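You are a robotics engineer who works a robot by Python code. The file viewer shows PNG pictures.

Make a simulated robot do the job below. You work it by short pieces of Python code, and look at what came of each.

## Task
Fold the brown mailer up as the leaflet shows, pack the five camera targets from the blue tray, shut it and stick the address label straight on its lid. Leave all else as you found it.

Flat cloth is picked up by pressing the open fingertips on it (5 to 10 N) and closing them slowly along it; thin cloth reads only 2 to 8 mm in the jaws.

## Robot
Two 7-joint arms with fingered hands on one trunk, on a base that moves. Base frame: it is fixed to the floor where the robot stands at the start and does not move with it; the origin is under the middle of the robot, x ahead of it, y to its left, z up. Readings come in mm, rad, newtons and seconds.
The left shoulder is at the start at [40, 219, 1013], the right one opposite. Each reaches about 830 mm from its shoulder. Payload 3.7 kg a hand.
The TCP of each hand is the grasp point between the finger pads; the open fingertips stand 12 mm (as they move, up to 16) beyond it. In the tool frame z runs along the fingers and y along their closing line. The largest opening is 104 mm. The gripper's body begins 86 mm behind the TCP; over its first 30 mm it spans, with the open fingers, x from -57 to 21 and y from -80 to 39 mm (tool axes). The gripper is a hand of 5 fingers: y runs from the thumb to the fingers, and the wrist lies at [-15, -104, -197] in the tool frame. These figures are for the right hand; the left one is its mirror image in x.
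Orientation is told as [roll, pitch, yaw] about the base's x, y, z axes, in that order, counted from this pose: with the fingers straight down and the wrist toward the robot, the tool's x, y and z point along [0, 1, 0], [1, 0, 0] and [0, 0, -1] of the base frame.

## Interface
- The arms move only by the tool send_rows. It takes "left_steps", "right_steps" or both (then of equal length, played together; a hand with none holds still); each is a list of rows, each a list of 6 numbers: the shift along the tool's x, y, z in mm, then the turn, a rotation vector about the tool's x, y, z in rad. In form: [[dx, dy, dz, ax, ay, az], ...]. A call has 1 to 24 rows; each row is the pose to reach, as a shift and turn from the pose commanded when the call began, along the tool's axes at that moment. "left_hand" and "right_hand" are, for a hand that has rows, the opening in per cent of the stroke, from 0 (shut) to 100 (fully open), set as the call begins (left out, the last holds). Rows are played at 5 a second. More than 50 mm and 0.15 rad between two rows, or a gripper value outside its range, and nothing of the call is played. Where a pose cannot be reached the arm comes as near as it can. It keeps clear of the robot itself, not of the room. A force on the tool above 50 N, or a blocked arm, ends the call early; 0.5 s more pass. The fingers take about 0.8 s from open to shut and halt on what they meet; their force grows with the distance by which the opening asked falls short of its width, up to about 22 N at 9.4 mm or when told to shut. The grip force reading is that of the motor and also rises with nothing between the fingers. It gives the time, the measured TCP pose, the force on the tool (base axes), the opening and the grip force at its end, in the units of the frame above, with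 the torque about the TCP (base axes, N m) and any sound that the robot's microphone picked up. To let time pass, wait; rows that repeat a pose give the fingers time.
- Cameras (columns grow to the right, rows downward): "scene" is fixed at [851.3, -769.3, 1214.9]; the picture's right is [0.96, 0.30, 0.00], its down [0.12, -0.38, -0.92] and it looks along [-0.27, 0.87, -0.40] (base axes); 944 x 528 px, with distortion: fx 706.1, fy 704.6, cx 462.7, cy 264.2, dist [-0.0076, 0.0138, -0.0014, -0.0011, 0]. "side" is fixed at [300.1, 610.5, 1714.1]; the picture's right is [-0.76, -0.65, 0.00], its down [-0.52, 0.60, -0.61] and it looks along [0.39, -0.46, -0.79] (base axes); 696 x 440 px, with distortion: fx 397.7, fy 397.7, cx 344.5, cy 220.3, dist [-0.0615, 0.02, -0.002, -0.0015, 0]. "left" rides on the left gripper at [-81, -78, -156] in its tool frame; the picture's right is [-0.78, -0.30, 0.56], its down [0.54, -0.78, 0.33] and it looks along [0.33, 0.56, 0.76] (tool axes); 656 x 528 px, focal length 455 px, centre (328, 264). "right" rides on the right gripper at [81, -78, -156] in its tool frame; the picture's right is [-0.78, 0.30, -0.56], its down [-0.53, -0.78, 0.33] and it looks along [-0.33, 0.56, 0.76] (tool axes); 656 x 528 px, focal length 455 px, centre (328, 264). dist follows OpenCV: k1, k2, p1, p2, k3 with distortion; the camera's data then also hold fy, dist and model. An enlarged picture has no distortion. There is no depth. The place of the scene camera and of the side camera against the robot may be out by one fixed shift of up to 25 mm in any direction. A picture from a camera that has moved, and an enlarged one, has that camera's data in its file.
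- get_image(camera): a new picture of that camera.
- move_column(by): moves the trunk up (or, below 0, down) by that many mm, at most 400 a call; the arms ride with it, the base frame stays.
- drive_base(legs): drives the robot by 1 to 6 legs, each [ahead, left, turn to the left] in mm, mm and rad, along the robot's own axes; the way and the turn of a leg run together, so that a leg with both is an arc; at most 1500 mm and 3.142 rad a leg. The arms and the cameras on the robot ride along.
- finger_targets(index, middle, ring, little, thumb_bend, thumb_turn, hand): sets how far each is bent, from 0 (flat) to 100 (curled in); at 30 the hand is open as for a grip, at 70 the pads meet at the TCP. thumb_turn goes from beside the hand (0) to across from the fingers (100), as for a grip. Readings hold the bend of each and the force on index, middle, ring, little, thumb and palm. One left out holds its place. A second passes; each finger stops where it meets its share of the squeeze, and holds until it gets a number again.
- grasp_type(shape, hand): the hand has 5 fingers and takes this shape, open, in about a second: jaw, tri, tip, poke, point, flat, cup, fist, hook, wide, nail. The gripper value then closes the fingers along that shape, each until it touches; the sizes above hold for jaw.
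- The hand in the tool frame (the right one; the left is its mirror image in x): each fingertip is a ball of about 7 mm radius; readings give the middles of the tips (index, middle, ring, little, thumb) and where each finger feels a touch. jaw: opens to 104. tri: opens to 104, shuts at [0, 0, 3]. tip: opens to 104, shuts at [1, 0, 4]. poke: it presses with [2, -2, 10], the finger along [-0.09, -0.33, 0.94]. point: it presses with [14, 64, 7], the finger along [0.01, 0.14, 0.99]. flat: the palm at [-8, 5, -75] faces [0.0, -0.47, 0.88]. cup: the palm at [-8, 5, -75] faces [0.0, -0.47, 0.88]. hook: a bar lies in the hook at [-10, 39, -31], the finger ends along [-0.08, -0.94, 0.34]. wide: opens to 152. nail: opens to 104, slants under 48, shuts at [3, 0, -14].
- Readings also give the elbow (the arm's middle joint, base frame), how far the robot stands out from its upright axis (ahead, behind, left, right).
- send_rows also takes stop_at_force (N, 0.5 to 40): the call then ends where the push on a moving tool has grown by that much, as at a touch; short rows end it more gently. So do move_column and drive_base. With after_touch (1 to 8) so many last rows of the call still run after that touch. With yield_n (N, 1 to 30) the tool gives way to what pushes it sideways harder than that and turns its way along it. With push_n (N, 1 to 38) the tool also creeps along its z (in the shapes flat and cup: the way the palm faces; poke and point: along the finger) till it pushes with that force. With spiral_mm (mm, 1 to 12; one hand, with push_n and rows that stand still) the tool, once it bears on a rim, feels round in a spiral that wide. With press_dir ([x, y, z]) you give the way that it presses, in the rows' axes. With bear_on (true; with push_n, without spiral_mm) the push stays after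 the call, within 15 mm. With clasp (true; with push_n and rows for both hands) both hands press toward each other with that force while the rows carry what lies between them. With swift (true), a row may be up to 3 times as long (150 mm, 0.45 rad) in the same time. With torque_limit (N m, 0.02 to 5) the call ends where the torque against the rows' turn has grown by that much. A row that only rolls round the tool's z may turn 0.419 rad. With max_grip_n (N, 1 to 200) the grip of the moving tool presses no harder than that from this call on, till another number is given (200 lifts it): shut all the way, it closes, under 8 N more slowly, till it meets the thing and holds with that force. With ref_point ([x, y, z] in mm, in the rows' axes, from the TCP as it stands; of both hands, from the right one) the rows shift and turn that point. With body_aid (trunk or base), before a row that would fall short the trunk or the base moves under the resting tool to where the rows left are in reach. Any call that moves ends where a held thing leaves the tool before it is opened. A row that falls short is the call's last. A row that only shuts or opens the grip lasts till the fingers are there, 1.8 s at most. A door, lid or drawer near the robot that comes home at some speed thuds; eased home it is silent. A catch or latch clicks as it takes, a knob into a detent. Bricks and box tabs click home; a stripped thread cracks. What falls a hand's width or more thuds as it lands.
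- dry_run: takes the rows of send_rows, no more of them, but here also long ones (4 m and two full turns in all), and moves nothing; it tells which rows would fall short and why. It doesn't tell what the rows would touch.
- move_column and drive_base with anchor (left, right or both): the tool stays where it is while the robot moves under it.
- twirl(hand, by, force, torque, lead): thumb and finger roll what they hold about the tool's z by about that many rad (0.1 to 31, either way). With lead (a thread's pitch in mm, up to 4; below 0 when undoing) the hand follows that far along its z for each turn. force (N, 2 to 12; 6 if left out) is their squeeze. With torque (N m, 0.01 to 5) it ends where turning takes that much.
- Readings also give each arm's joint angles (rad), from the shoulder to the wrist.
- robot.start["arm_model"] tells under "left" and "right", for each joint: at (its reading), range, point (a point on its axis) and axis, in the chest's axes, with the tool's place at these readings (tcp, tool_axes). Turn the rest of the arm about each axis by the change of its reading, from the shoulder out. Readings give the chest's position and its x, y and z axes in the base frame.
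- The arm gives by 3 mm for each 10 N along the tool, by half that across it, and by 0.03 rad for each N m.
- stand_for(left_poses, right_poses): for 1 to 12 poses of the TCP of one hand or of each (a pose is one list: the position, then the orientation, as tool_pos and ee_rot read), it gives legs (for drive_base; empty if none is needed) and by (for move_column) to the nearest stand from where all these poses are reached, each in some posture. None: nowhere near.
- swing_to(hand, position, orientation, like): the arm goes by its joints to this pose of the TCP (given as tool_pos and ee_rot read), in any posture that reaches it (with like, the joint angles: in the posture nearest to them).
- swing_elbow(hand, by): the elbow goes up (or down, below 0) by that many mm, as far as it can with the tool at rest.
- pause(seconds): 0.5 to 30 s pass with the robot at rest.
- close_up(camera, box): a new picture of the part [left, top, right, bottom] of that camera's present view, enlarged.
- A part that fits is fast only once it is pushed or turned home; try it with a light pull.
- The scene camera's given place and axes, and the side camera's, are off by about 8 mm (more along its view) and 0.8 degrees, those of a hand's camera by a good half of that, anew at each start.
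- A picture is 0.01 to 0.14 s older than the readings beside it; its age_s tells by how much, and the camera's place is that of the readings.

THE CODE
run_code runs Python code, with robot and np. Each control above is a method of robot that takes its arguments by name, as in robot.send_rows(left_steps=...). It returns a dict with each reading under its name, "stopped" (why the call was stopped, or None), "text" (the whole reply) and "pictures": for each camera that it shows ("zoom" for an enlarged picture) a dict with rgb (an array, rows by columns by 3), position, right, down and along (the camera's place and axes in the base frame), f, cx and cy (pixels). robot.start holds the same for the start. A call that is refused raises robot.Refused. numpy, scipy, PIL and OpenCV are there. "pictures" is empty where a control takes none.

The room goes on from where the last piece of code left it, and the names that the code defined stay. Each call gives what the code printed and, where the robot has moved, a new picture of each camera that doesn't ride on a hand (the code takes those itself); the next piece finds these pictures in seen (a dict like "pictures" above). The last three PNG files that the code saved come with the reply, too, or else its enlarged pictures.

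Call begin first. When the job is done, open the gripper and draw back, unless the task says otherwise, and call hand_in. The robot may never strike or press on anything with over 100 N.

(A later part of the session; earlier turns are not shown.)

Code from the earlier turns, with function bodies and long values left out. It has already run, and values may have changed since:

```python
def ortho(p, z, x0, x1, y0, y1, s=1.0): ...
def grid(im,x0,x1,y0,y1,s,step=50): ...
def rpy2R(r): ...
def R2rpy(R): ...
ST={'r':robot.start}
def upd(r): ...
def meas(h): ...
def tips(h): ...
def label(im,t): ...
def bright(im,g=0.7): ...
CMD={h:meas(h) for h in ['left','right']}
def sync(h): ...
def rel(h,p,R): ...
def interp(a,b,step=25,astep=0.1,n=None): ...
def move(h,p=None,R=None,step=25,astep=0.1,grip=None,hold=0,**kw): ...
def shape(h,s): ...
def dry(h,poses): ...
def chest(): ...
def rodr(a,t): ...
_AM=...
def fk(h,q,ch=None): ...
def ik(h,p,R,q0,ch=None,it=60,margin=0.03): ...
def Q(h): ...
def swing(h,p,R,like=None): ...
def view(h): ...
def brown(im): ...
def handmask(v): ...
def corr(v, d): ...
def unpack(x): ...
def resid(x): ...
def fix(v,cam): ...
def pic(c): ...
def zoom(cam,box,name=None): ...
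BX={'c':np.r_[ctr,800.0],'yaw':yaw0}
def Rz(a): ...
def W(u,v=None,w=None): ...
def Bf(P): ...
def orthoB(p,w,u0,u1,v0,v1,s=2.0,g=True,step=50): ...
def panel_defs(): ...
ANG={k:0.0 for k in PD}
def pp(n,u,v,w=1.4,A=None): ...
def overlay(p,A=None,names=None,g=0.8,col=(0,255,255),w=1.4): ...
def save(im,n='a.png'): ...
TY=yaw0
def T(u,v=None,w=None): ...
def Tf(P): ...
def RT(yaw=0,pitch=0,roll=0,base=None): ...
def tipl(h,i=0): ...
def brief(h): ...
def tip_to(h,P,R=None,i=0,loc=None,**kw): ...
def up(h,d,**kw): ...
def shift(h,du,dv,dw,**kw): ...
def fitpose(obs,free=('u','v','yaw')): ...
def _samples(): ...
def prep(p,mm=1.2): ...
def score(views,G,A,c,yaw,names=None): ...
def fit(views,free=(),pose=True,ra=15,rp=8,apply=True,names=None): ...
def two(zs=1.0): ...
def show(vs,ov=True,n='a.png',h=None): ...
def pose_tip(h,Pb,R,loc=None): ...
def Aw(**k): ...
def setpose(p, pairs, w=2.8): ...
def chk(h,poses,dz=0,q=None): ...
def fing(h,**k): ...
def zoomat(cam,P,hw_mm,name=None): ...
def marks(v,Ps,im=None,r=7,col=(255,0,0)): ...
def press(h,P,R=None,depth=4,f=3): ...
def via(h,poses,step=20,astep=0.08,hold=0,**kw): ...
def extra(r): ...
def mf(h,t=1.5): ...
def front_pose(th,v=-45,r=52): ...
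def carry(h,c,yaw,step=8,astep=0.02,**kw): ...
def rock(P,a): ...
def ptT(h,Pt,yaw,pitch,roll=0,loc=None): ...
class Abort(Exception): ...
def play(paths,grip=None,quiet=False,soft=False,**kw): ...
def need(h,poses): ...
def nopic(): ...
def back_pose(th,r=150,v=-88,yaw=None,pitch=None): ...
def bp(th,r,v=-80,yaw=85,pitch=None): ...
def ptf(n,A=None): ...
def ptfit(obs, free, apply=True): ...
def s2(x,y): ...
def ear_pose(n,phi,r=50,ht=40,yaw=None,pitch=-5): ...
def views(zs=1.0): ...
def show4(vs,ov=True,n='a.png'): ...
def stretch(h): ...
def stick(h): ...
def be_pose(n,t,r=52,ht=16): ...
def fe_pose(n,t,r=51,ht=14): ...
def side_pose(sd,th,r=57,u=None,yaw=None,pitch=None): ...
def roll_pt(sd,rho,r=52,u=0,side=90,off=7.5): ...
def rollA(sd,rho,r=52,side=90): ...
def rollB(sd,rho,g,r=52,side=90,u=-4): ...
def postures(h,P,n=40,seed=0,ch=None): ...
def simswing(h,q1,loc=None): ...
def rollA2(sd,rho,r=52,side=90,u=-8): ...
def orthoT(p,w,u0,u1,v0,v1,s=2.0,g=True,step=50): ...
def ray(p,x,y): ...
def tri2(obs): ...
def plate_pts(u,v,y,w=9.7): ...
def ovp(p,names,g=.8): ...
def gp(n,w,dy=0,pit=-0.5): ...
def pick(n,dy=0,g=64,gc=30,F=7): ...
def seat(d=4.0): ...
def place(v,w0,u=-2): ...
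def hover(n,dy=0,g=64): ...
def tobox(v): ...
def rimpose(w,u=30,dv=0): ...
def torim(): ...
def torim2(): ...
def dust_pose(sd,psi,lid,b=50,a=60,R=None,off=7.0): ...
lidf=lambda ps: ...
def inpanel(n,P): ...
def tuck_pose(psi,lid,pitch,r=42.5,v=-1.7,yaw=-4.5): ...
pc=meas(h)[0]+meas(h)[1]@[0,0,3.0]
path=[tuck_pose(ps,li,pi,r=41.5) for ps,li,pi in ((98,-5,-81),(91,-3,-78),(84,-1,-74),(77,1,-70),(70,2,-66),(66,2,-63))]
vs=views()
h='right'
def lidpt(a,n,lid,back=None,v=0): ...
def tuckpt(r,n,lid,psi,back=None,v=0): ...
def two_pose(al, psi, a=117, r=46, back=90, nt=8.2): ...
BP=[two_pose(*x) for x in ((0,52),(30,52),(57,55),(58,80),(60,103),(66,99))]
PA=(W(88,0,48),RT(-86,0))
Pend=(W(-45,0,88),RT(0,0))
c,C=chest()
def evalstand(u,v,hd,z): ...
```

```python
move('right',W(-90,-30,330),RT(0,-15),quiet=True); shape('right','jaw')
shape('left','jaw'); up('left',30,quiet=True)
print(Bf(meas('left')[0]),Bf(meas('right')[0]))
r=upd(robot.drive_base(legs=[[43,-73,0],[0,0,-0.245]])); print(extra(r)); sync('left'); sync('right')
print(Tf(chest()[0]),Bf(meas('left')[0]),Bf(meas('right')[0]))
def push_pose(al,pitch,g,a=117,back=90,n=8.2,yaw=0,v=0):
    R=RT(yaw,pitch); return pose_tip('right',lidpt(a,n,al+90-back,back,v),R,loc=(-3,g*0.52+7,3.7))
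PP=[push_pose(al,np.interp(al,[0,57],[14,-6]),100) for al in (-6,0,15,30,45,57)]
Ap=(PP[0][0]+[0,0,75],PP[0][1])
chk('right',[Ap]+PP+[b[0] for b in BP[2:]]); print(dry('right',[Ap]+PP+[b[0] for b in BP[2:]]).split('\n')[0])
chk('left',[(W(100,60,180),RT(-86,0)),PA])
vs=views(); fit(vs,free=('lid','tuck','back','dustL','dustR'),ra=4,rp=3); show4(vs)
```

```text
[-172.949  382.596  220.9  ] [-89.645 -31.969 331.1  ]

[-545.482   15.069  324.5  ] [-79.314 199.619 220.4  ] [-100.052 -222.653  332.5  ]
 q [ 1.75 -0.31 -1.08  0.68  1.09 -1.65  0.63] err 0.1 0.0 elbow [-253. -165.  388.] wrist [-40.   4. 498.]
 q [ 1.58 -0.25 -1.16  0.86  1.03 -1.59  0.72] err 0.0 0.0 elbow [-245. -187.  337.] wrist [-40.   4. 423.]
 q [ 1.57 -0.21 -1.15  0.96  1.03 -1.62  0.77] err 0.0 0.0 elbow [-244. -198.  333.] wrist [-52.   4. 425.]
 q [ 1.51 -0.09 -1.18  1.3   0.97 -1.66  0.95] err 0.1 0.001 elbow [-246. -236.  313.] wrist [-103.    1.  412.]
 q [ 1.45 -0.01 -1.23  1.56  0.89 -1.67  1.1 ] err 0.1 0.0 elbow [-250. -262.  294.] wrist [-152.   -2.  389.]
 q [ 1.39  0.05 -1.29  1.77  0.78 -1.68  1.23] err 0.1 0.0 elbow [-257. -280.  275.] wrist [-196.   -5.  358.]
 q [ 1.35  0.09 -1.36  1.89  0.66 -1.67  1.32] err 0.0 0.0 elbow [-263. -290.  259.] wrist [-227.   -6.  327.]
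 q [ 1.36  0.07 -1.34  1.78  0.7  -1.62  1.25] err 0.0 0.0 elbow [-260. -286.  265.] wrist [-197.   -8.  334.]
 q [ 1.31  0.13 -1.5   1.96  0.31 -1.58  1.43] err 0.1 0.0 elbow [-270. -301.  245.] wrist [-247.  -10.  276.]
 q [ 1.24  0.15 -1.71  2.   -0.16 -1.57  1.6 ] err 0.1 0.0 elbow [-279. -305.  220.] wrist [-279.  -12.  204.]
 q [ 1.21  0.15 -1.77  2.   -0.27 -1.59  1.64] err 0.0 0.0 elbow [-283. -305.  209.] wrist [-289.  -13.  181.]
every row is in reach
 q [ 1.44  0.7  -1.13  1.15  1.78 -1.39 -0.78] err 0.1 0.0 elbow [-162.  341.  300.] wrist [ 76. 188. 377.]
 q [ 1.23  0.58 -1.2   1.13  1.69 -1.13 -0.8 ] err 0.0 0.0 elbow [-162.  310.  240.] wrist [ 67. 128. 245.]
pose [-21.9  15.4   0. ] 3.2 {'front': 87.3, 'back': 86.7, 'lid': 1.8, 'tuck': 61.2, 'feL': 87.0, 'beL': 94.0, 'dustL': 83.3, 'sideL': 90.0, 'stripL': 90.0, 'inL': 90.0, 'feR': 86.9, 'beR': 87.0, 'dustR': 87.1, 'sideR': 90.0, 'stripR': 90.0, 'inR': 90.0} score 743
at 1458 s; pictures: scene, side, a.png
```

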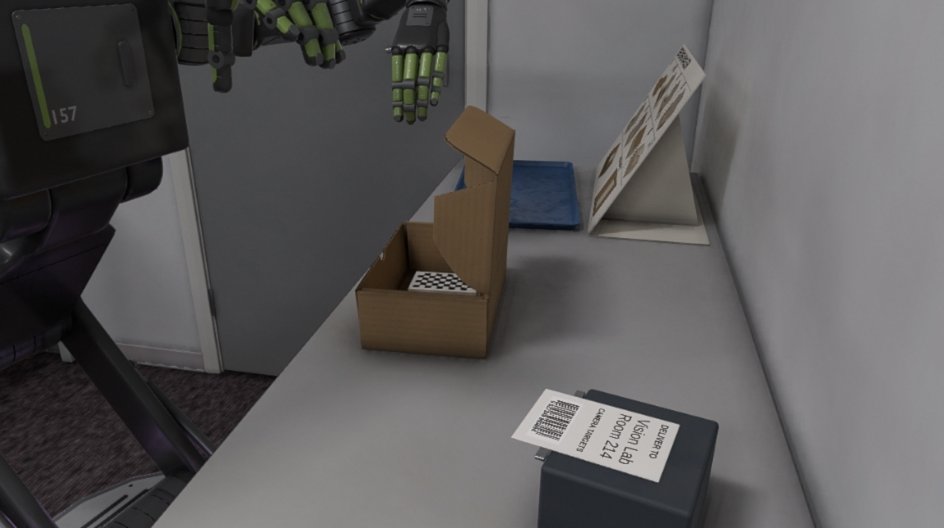

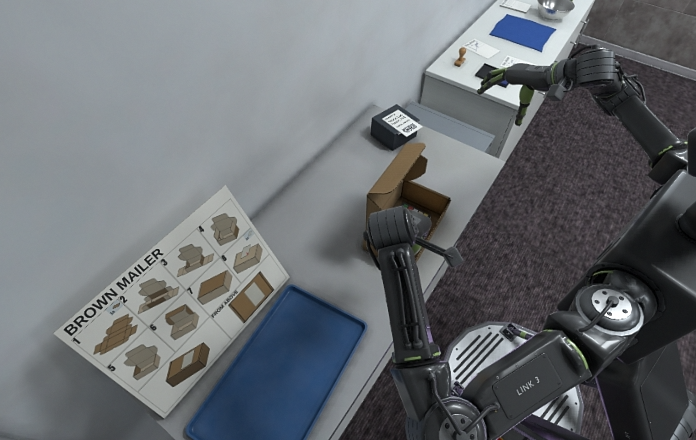

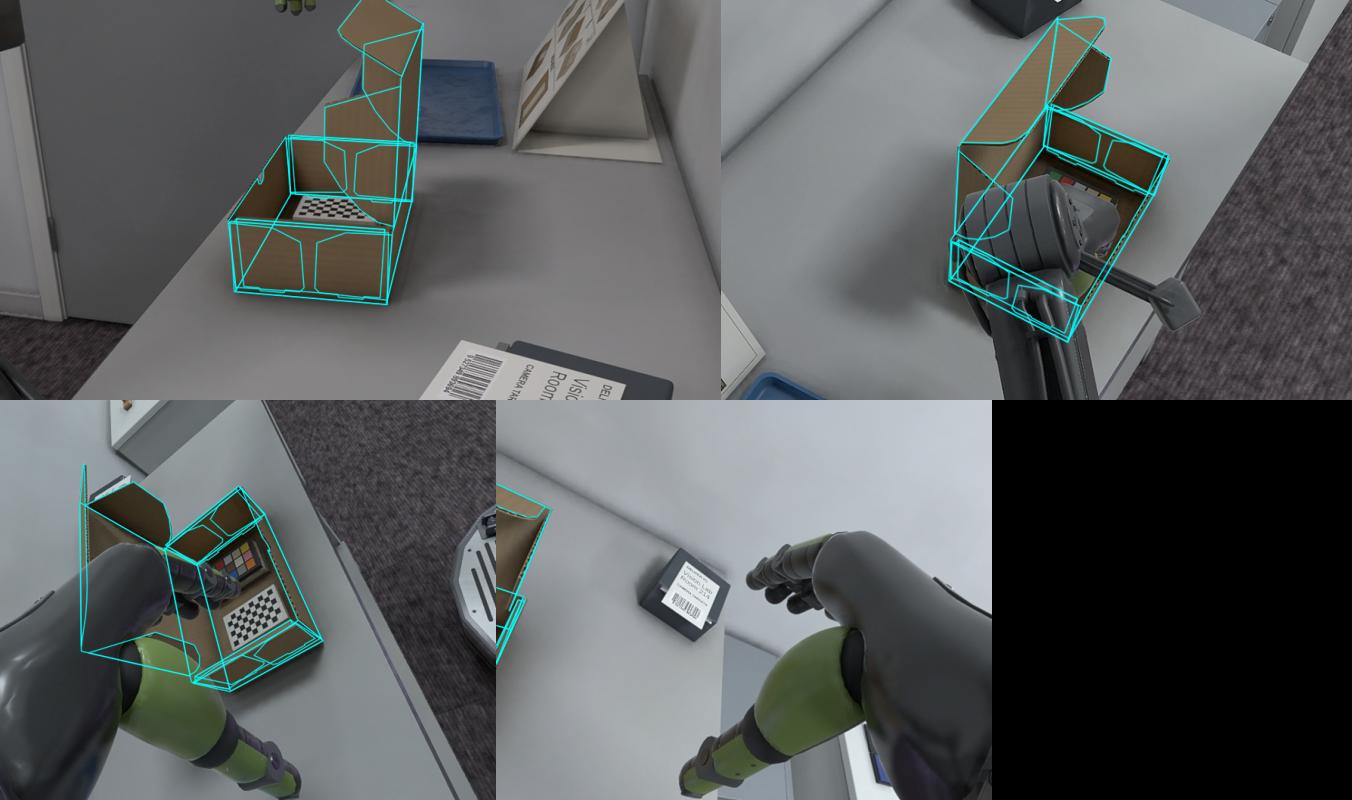

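```python
move('left',W(-40,300,150),RT(-85,-10),quiet=True)
h='right'
pit=lambda al: np.interp(al,[0,57],[14,-6])
P0_=push_pose(-7,14,100); Ap=(P0_[0]+[0,0,75],P0_[1])
via(h,[(W(-30,-40,320),RT(0,5)),Ap],quiet=True); move(h,*P0_,step=10,stop_at_force=3,hold=1)
play({h:[push_pose(al,pit(al),100) for al in np.arange(-4,11,2.)]},stop_at_force=5)
for al in (14,18,22,26):
    play({h:[push_pose(al-2,pit(al),100),push_pose(al,pit(al),100),push_pose(al,pit(al),100)]},stop_at_force=5)
    if ST['r']['stopped']: break
ANG['back']=90; ANG['lid']=al-1
vs=views(); fit(vs,free=('lid','tuck','back','dustL','dustR'),ra=6,rp=8); show4(vs)
z=zoomat('side',W(45,104,85),60); z2=zoomat('scene',W(45,-104,85),70); show([z,z2],ov=False,n='b.png')
```

```text
R tcp=[ 37.    3.8 206.2] idx=[ 92.9  10.4 189.3] th=[-20.4   3.8 218.5] F=[0.  0.1 0.4] w=101.4 ff=[0.0, 0.1, 0.0, 0.0, 0.0, 0.0] err [-0.5  0.8 -0.2]
R tcp=[  3.1   4.  205.5] idx=[ 59.8   9.9 192.8] th=[-55.    4.  214.5] F=[ 1.5 -0.3 -0.8] w=100.9 ff=[0.9, 0.3, 0.1, 0.0, 0.0, 0.0] err [1.1 1.  1.1]
R tcp=[ -6.1   3.1 202.2] idx=[ 42.8   8.7 189.9] th=[-64.4   3.1 209.3] F=[ 1.  -0.7  0.8] w=101.3 ff=[1.1, 0.0, 0.0, 0.0, 0.1, 0.1] err [0.4 0.1 0.3]
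R tcp=[-14.9   4.  200.5] idx=[ 33.7   8.9 188.9] th=[-73.4   4.  206.3] F=[1.9 0.5 1.4] w=101.3 ff=[1.4, 0.0, 0.0, 0.0, 0.1, 0.0] err [-0.1  1.   1.7]
R tcp=[-22.5   2.9 196.2] idx=[ 29.6   8.8 186.4] th=[-81.1   3.  200.7] F=[1.2 0.2 1.2] w=101.5 ff=[0.9, 0.0, 0.0, 0.0, 0.0, 0.1] err [ 0.5 -0.1  1.1]
R tcp=[-30.3   3.7 191.7] idx=[ 20.8   9.5 183.8] th=[-88.9   3.7 194.7] F=[ 0.7 -0.1  1.1] w=101.1 ff=[1.2, 0.0, 0.0, 0.0, 0.0, 0.0] err [0.6 0.7 0.8]
pose [-36.1  15.    0. ] 7.0 {'front': 87.3, 'back': 89.4, 'lid': 17.8, 'tuck': 58.7, 'feL': 87.0, 'beL': 94.0, 'dustL': 79.2, 'sideL': 90.0, 'stripL': 90.0, 'inL': 90.0, 'feR': 86.9, 'beR': 87.0, 'dustR': 73.6, 'sideR': 90.0, 'stripR': 90.0, 'inR': 90.0} score 343
at 1474 s; pictures: scene, side, a.png, b.png
```

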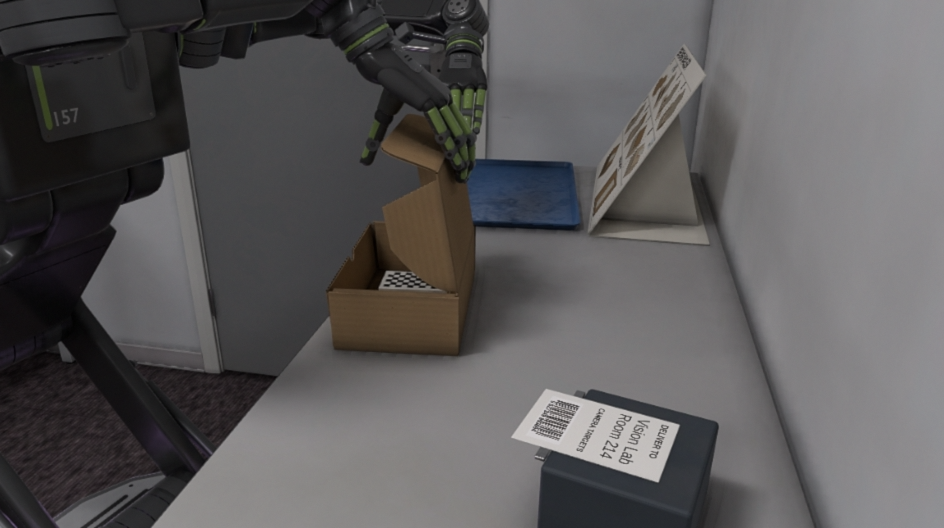

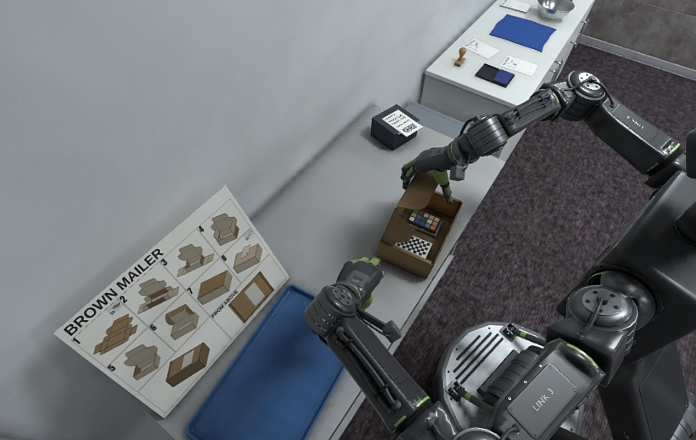

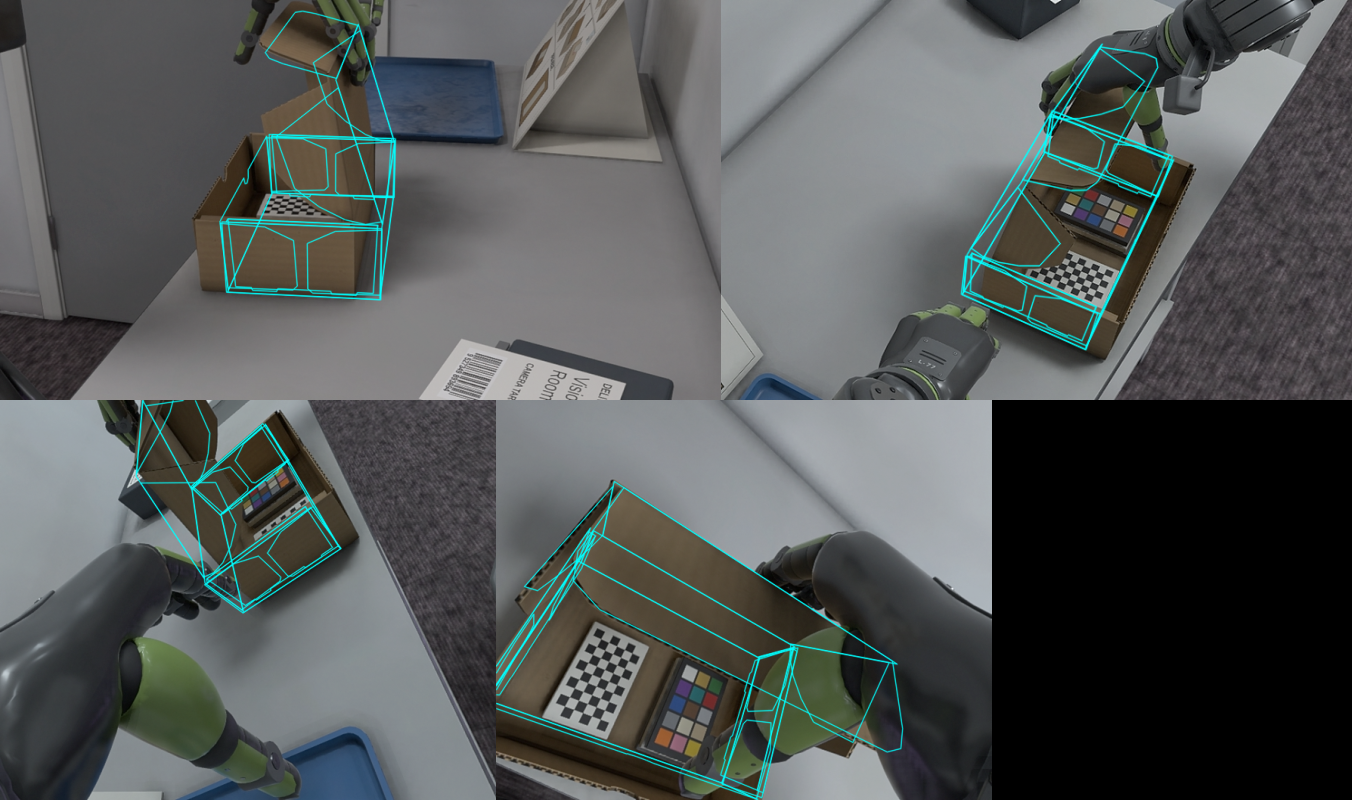

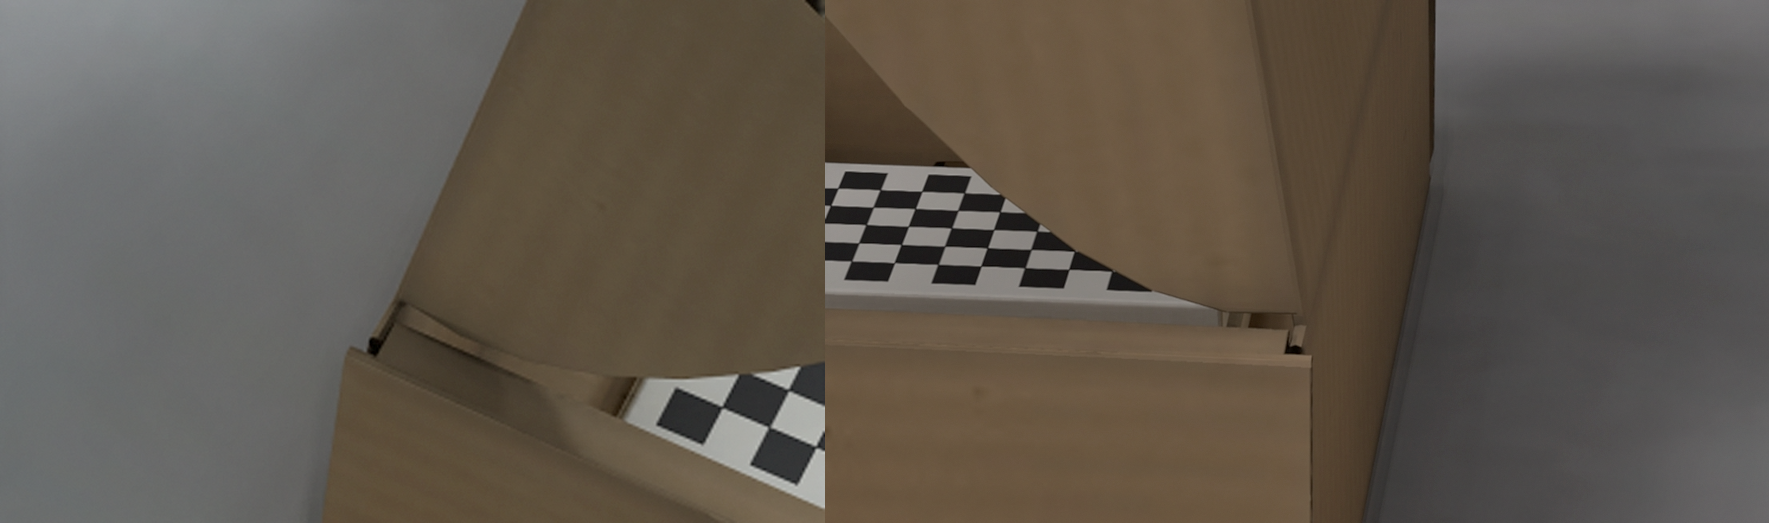

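```python
BX['c']=T(-55,15,0); BX['yaw']=TY+np.radians(4); ANG.update(lid=11,back=90,tuck=61,dustL=84,dustR=87)
vs=views(); fit(vs,free=('lid',),ra=6,rp=9); fit(vs,free=('lid','tuck','back','dustL','dustR'),ra=3,rp=4); show4(vs); print(brief('right'))
h='left'
def holdL(w,u=-12,v=114.5,g=30): return pose_tip('left',(u,v,w),RT(-90,-38),loc=(3,g*0.52+7,3.7))
need(h,[holdL(110,v=150),holdL(80)])
```

```text
pose [-60.5  12.2   0. ] 6.7 {'front': 87.3, 'back': 90.0, 'lid': 8.9, 'tuck': 61.0, 'feL': 87.0, 'beL': 94.0, 'dustL': 84.0, 'sideL': 90.0, 'stripL': 90.0, 'inL': 90.0, 'feR': 86.9, 'beR': 87.0, 'dustR': 87.0, 'sideR': 90.0, 'stripR': 90.0, 'inR': 90.0} score 715
pose [-60.3  12.3   0. ] 6.5 {'front': 87.3, 'back': 90.0, 'lid': 8.9, 'tuck': 61.4, 'feL': 87.0, 'beL': 94.0, 'dustL': 83.4, 'sideL': 90.0, 'stripL': 90.0, 'inL': 90.0, 'feR': 86.9, 'beR': 87.0, 'dustR': 85.9, 'sideR': 90.0, 'stripR': 90.0, 'inR': 90.0} score 720
R tcp=[  8.5   4.1 191.7] idx=[ 59.9   7.  183.8] th=[-50.1   7.6 194.7] F=[ 0.7 -0.1  1.1] w=101.1 ff=[1.2, 0.0, 0.0, 0.0, 0.0, 0.0]
at 1474 s; pictures: scene, side, a.png
```

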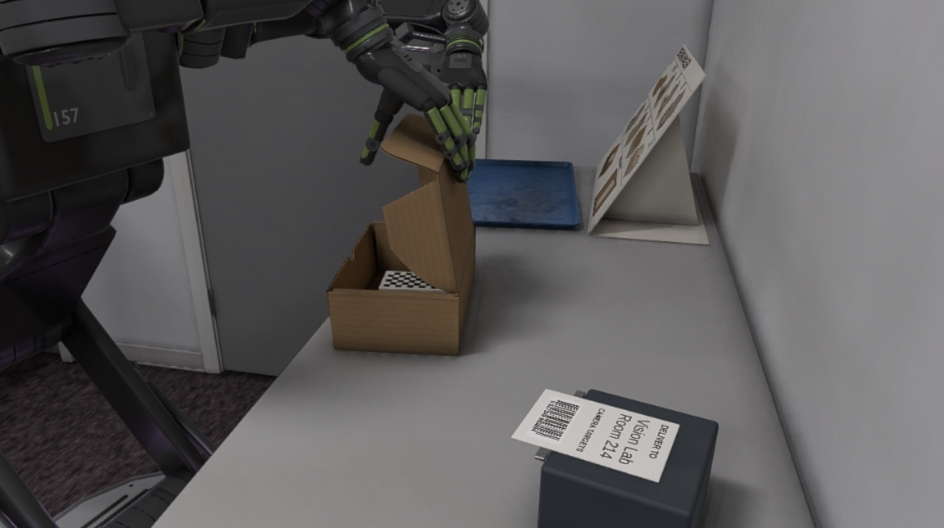

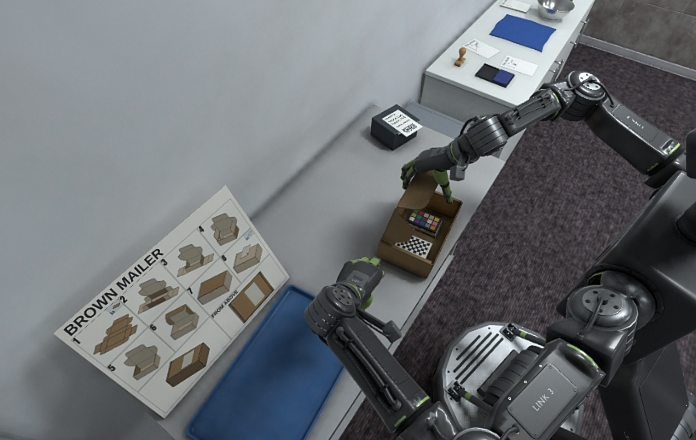

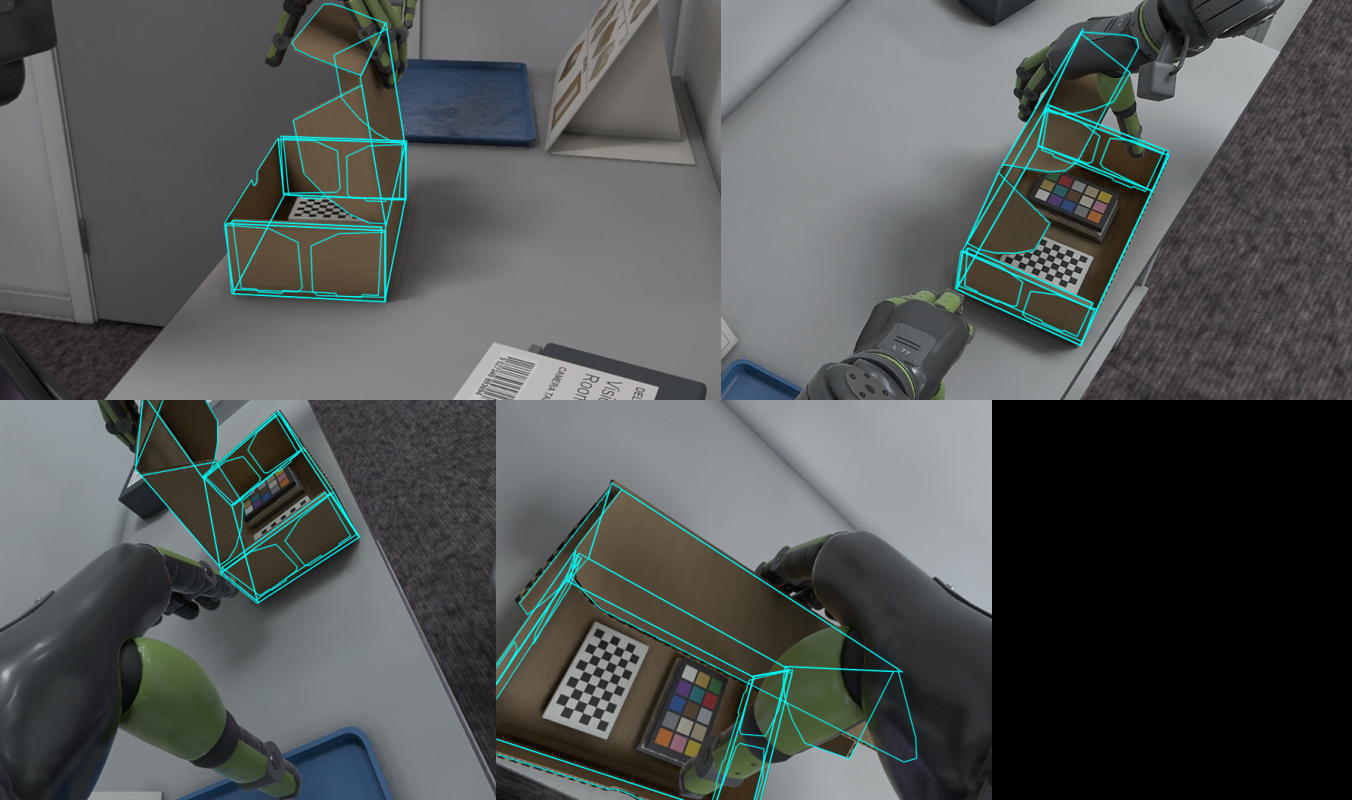

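```python
h='left'
move(h,*holdL(105,v=150),grip=30,quiet=True); move(h,*holdL(94),step=8,stop_at_force=3,hold=1,quiet=True)
print(Bf(tips(h)).round(1))
P=holdL(76); press(h,P[0],P[1],depth=6,f=2); print(Bf(tips(h)).round(1), ST['r'].get('left_touch'))
vs=views(); fit(vs,free=('lid',),ra=3,rp=3); show4(vs)
```

```text
[[-21.3 115.2  92.5]
 [ -5.2 114.2  93.3]
 [ 11.1 116.7  96.7]
 [ 26.  122.3 107.4]
 [-15.8 151.2  65.8]]
STOPPED stopped in row 10 (left hand): the force on the tool changed by as muc
L tcp=[-15.1 136.2  72.6] idx=[-21.3 115.3  83.4] th=[-15.3 152.4  56.2] F=[0.8 1.8 9.6] w=31.9 ff=[0.2, 10.2, 0.2, 0.0, 0.0, 0.0] err [-0.4  0.1  5.2]
[[-21.3 115.3  83.4]
 [ -3.6 115.1  84.2]
 [ 11.6 118.4  87.6]
 [ 26.4 124.2  98.4]
 [-15.3 152.4  56.2]] [None, [10.4, 22.0, 11.8], None, None, None]
pose [-68.4  11.7   0. ] 7.3 {'front': 87.3, 'back': 90.0, 'lid': 4.4, 'tuck': 61.4, 'feL': 87.0, 'beL': 94.0, 'dustL': 83.4, 'sideL': 90.0, 'stripL': 90.0, 'inL': 90.0, 'feR': 86.9, 'beR': 87.0, 'dustR': 85.9, 'sideR': 90.0, 'stripR': 90.0, 'inR': 90.0} score 736
at 1483 s; pictures: scene, side, a.png
```

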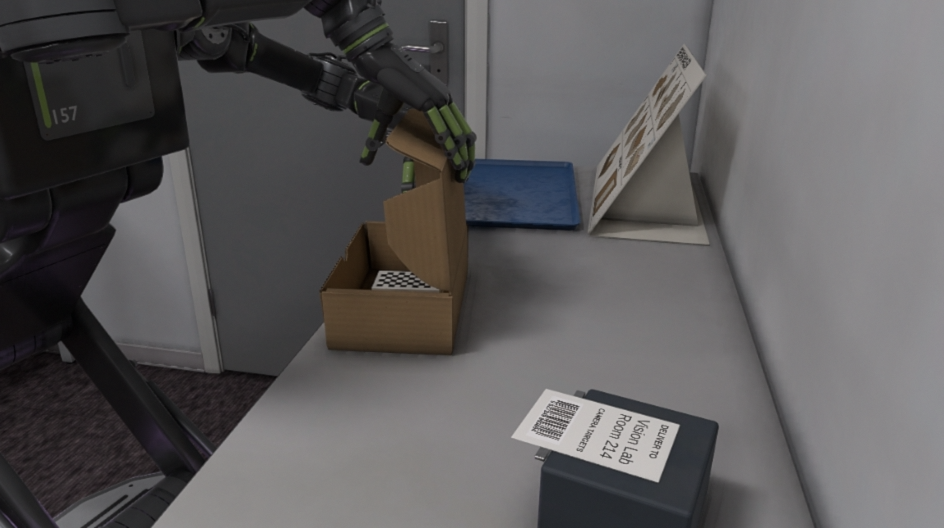

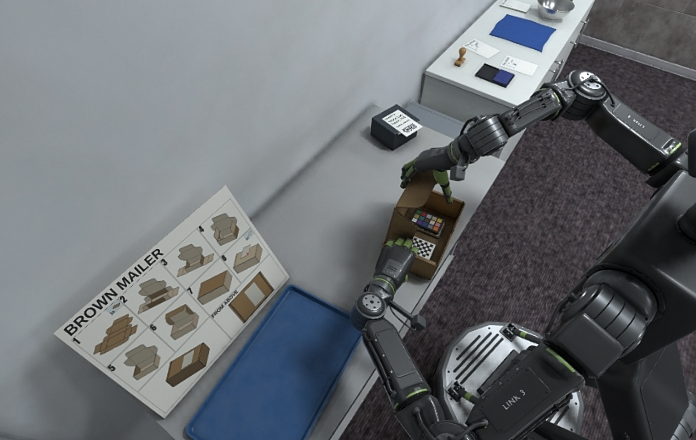

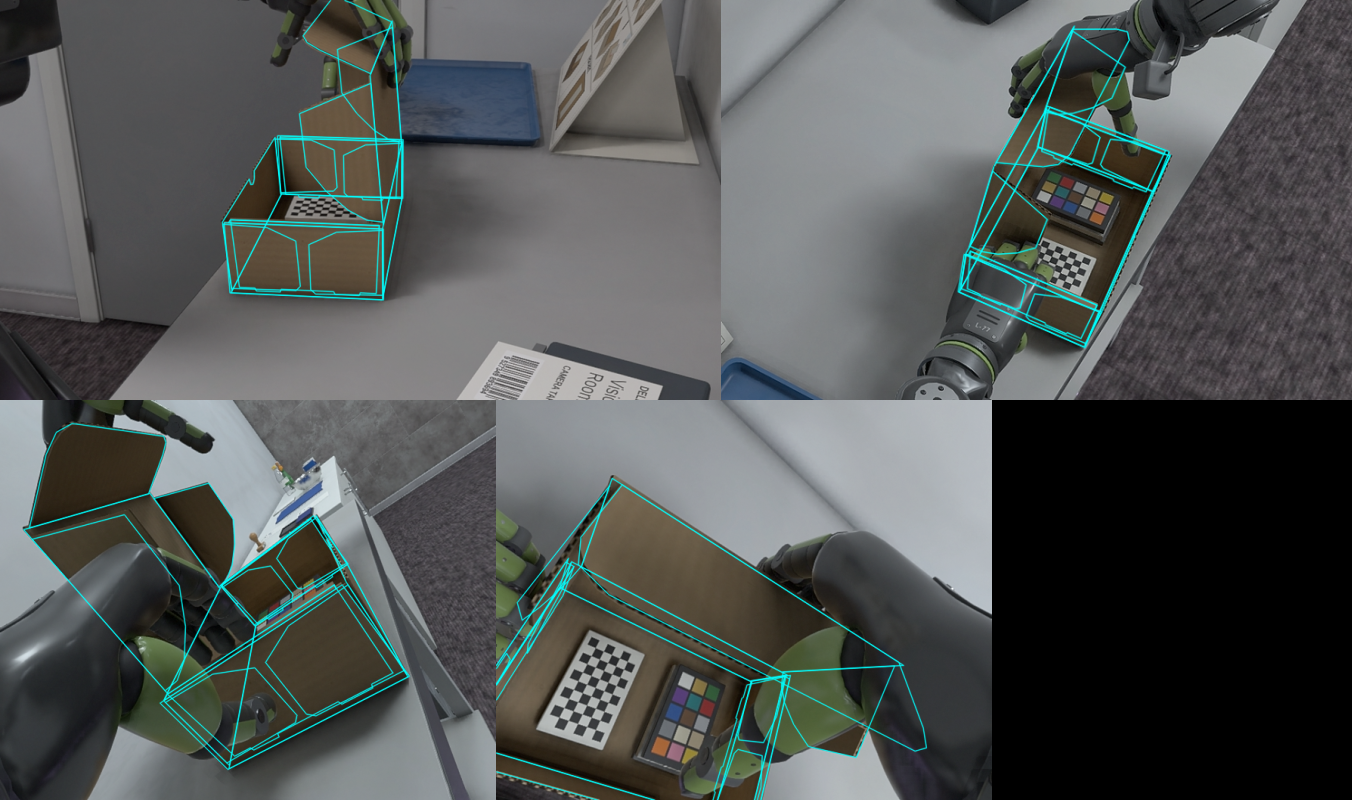

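```python
h='right'; sync(h); print(brief(h))
for al in (8,12,16,20,24):
    play({h:[push_pose(al-2,pit(al)-2,100,v=12),push_pose(al,pit(al)-2,100,v=12),push_pose(al,pit(al)-2,100,v=12)]},stop_at_force=5)
    if ST['r']['stopped'] or max(ST['r']['right_finger forces'])>3.5: break
ANG['lid']=al-3
vs=views(); fit(vs,free=('lid','tuck','back'),ra=6,rp=5); show4(vs); print(brief('left'))
z=zoomat('side',W(45,104,85),60); z2=zoomat('scene',W(45,-104,85),70); show([z,z2],ov=False,n='b.png')
```

```text
R tcp=[ 16.2   3.8 191.8] idx=[ 75.3   6.6 185.2] th=[-42.3   8.  194.8] F=[ 0.3  0.3 -0.5] w=101.2 ff=[0.0, 0.0, 0.0, 0.4, 0.1, 0.0]
R tcp=[  5.   15.4 202.2] idx=[ 61.2  21.1 189.2] th=[-53.2  15.9 209.8] F=[ 1.3 -0.7 -0.1] w=103.3 ff=[1.2, 0.1, 0.0, 0.0, 0.0, 0.1] err [-0.7  0.4 -1.3]
R tcp=[ -2.1  16.3 200.6] idx=[ 55.6  22.7 189.8] th=[-60.5  16.7 206.7] F=[ 0.8  0.3 -0.6] w=101.6 ff=[0.9, 0.3, 0.1, 0.1, 0.0, 0.0] err [ 0.7  1.3 -0.6]
R tcp=[-10.4  15.1 197.1] idx=[ 42.1  21.3 186.6] th=[-68.9  15.  202. ] F=[2.8 0.8 1. ] w=101.5 ff=[2.2, 0.0, 0.0, 0.0, 0.0, 0.0] err [ 0.7  0.1 -1.3]
R tcp=[-18.6  15.6 194.2] idx=[ 34.1  21.5 185.6] th=[-77.3  16.2 197.6] F=[ 3.3  0.2 -0.1] w=101.1 ff=[2.2, 0.0, 0.0, 0.0, 0.0, 0.0] err [ 0.6  0.6 -0.8]
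R tcp=[-25.   15.9 190.2] idx=[ 24.8  20.8 182.4] th=[-83.7  16.2 191.8] F=[ 2.1 -0.2  0.3] w=101.2 ff=[2.4, 0.0, 0.0, 0.0, 0.0, 0.0] err [ 2.3  0.9 -0.8]
pose [-70.4  10.7   0. ] 7.2 {'front': 87.3, 'back': 90.0, 'lid': 25.7, 'tuck': 61.4, 'feL': 87.0, 'beL': 94.0, 'dustL': 83.4, 'sideL': 90.0, 'stripL': 90.0, 'inL': 90.0, 'feR': 86.9, 'beR': 87.0, 'dustR': 85.9, 'sideR': 90.0, 'stripR': 90.0, 'inR': 90.0} score 753
L tcp=[ -2.2 135.5  73.3] idx=[ -8.7 114.7  84.1] th=[ -2.2 151.7  56.9] F=[ 1.6  0.3 11. ] w=31.1 ff=[0.0, 12.2, 0.1, 0.0, 0.0, 0.0]
at 1490 s; pictures: scene, side, a.png, b.png
```

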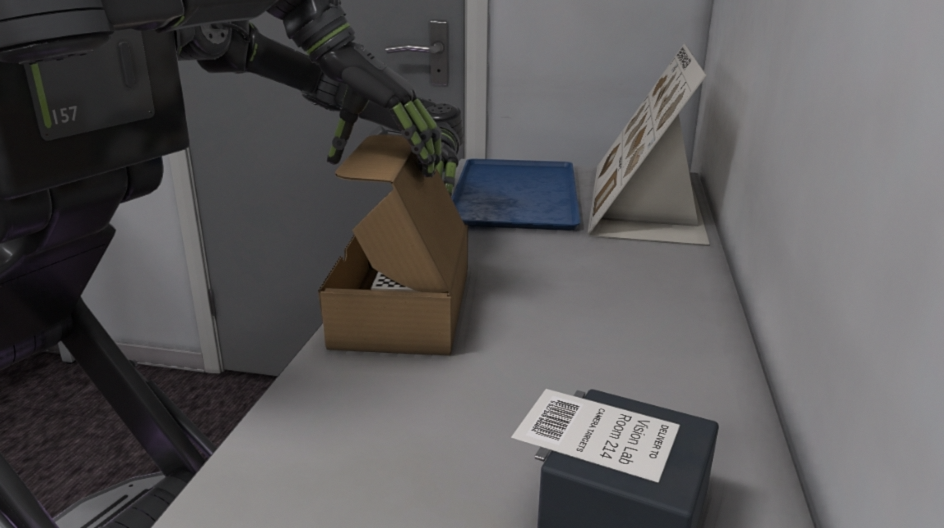

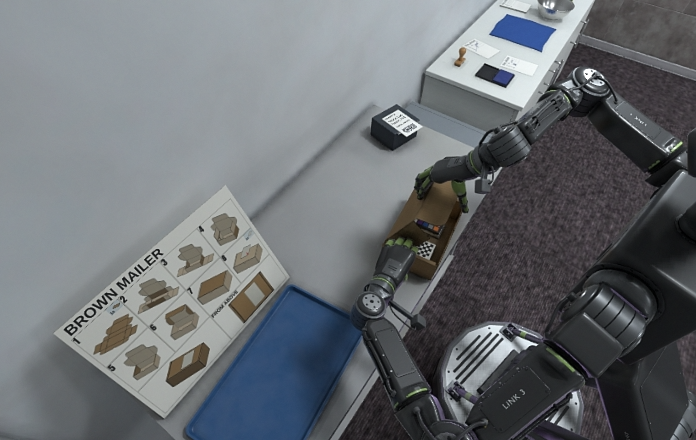

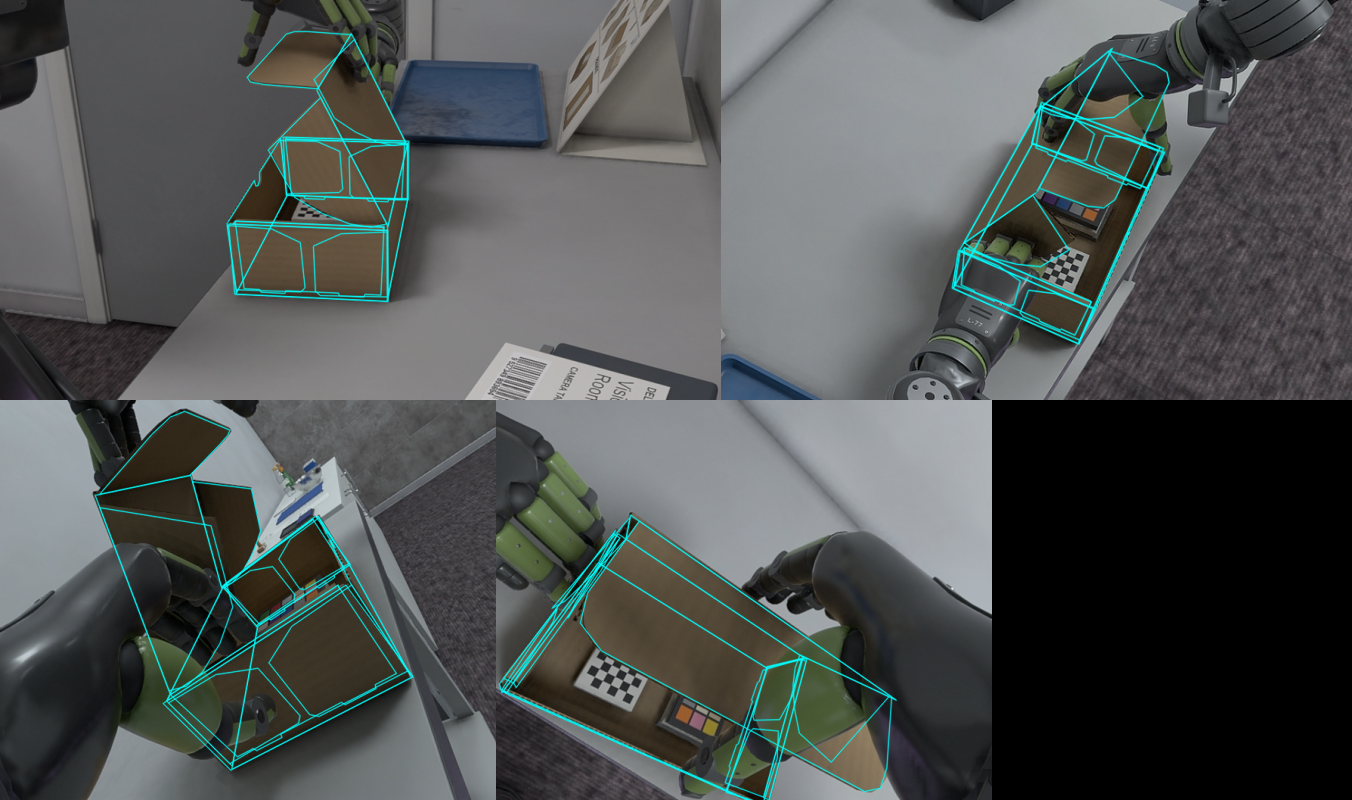

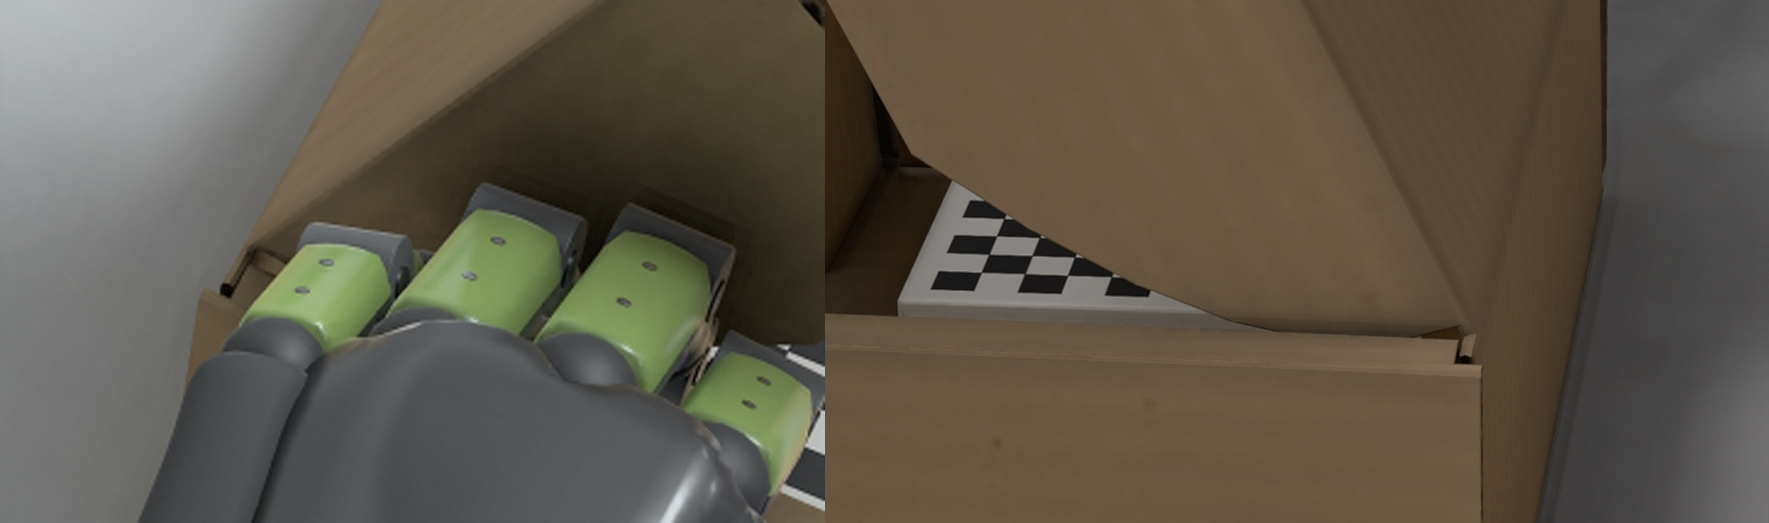

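```python
h='right'
for al in (30,36,42,47,52):
    play({h:[push_pose(al-4,pit(al-4)-2,100,v=10),push_pose(al-2,pit(al-2)-2,100,v=10),push_pose(al,pit(al)-2,100,v=10),push_pose(al,pit(al)-2,100,v=10)]},stop_at_force=5)
    if ST['r']['stopped'] or sum(ST['r']['right_finger forces'])>4.5: break
ANG['lid']=al+1; ANG['dustL']=88; ANG['dustR']=88
vs=views(); fit(vs,free=('lid','tuck','back','front'),ra=6,rp=5); show4(vs); print(brief('left')); print(ST['r'].get('right_touch'))
```

```text
R tcp=[-39.6  14.4 184.2] idx=[ 12.7  21.5 177.4] th=[-98.4  14.4 183.8] F=[2.3 0.3 0.2] w=101.9 ff=[2.5, 0.0, 0.0, 0.0, 0.1, 0.1] err [-0.9  1.4  0.2]
R tcp=[-48.3  12.6 175.4] idx=[  1.1  18.1 171.1] th=[-107.    12.7  173. ] F=[2.9 0.2 0. ] w=101.3 ff=[2.5, 0.1, 0.1, 0.0, 0.1, 0.0] err [ 1.4 -0.4 -0.5]
R tcp=[-59.2  12.8 166. ] idx=[ -8.1  18.5 163.2] th=[-117.7   13.3  161.1] F=[ 1.  -0.   1.4] w=101.3 ff=[1.8, 0.1, 0.1, 0.0, 0.1, 0.0] err [ 0.6 -0.2 -0.7]
R tcp=[-67.5  14.4 158.8] idx=[-14.8  20.3 158.2] th=[-125.9   14.8  152. ] F=[ 2.2 -1.3  2.7] w=101.5 ff=[2.5, 0.0, 0.1, 0.0, 0.0, 0.0] err [0.  1.4 0.5]
R tcp=[-74.5  14.3 148.8] idx=[-20.4  19.9 150.9] th=[-132.7   14.7  140.4] F=[ 1.  -0.   1.9] w=100.8 ff=[2.8, 0.0, 0.1, 0.1, 0.0, 0.1] err [ 0.2  1.3 -0.4]
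pose [-70.1  11.3   0. ] 7.0 {'front': 85.7, 'back': 90.3, 'lid': 53.1, 'tuck': 59.9, 'feL': 87.0, 'beL': 94.0, 'dustL': 88.0, 'sideL': 90.0, 'stripL': 90.0, 'inL': 90.0, 'feR': 86.9, 'beR': 87.0, 'dustR': 88.0, 'sideR': 90.0, 'stripR': 90.0, 'inR': 90.0} score 655
L tcp=[ -3.6 135.2  72.9] idx=[-10.2 114.4  83.7] th=[ -3.6 151.4  56.5] F=[ 1.   1.3 10.7] w=31.5 ff=[0.0, 15.4, 0.1, 0.0, 0.0, 0.0]
[[5.4, 49.9, 7.5], None, None, None, None]
at 1496 s; pictures: scene, side, a.png
```

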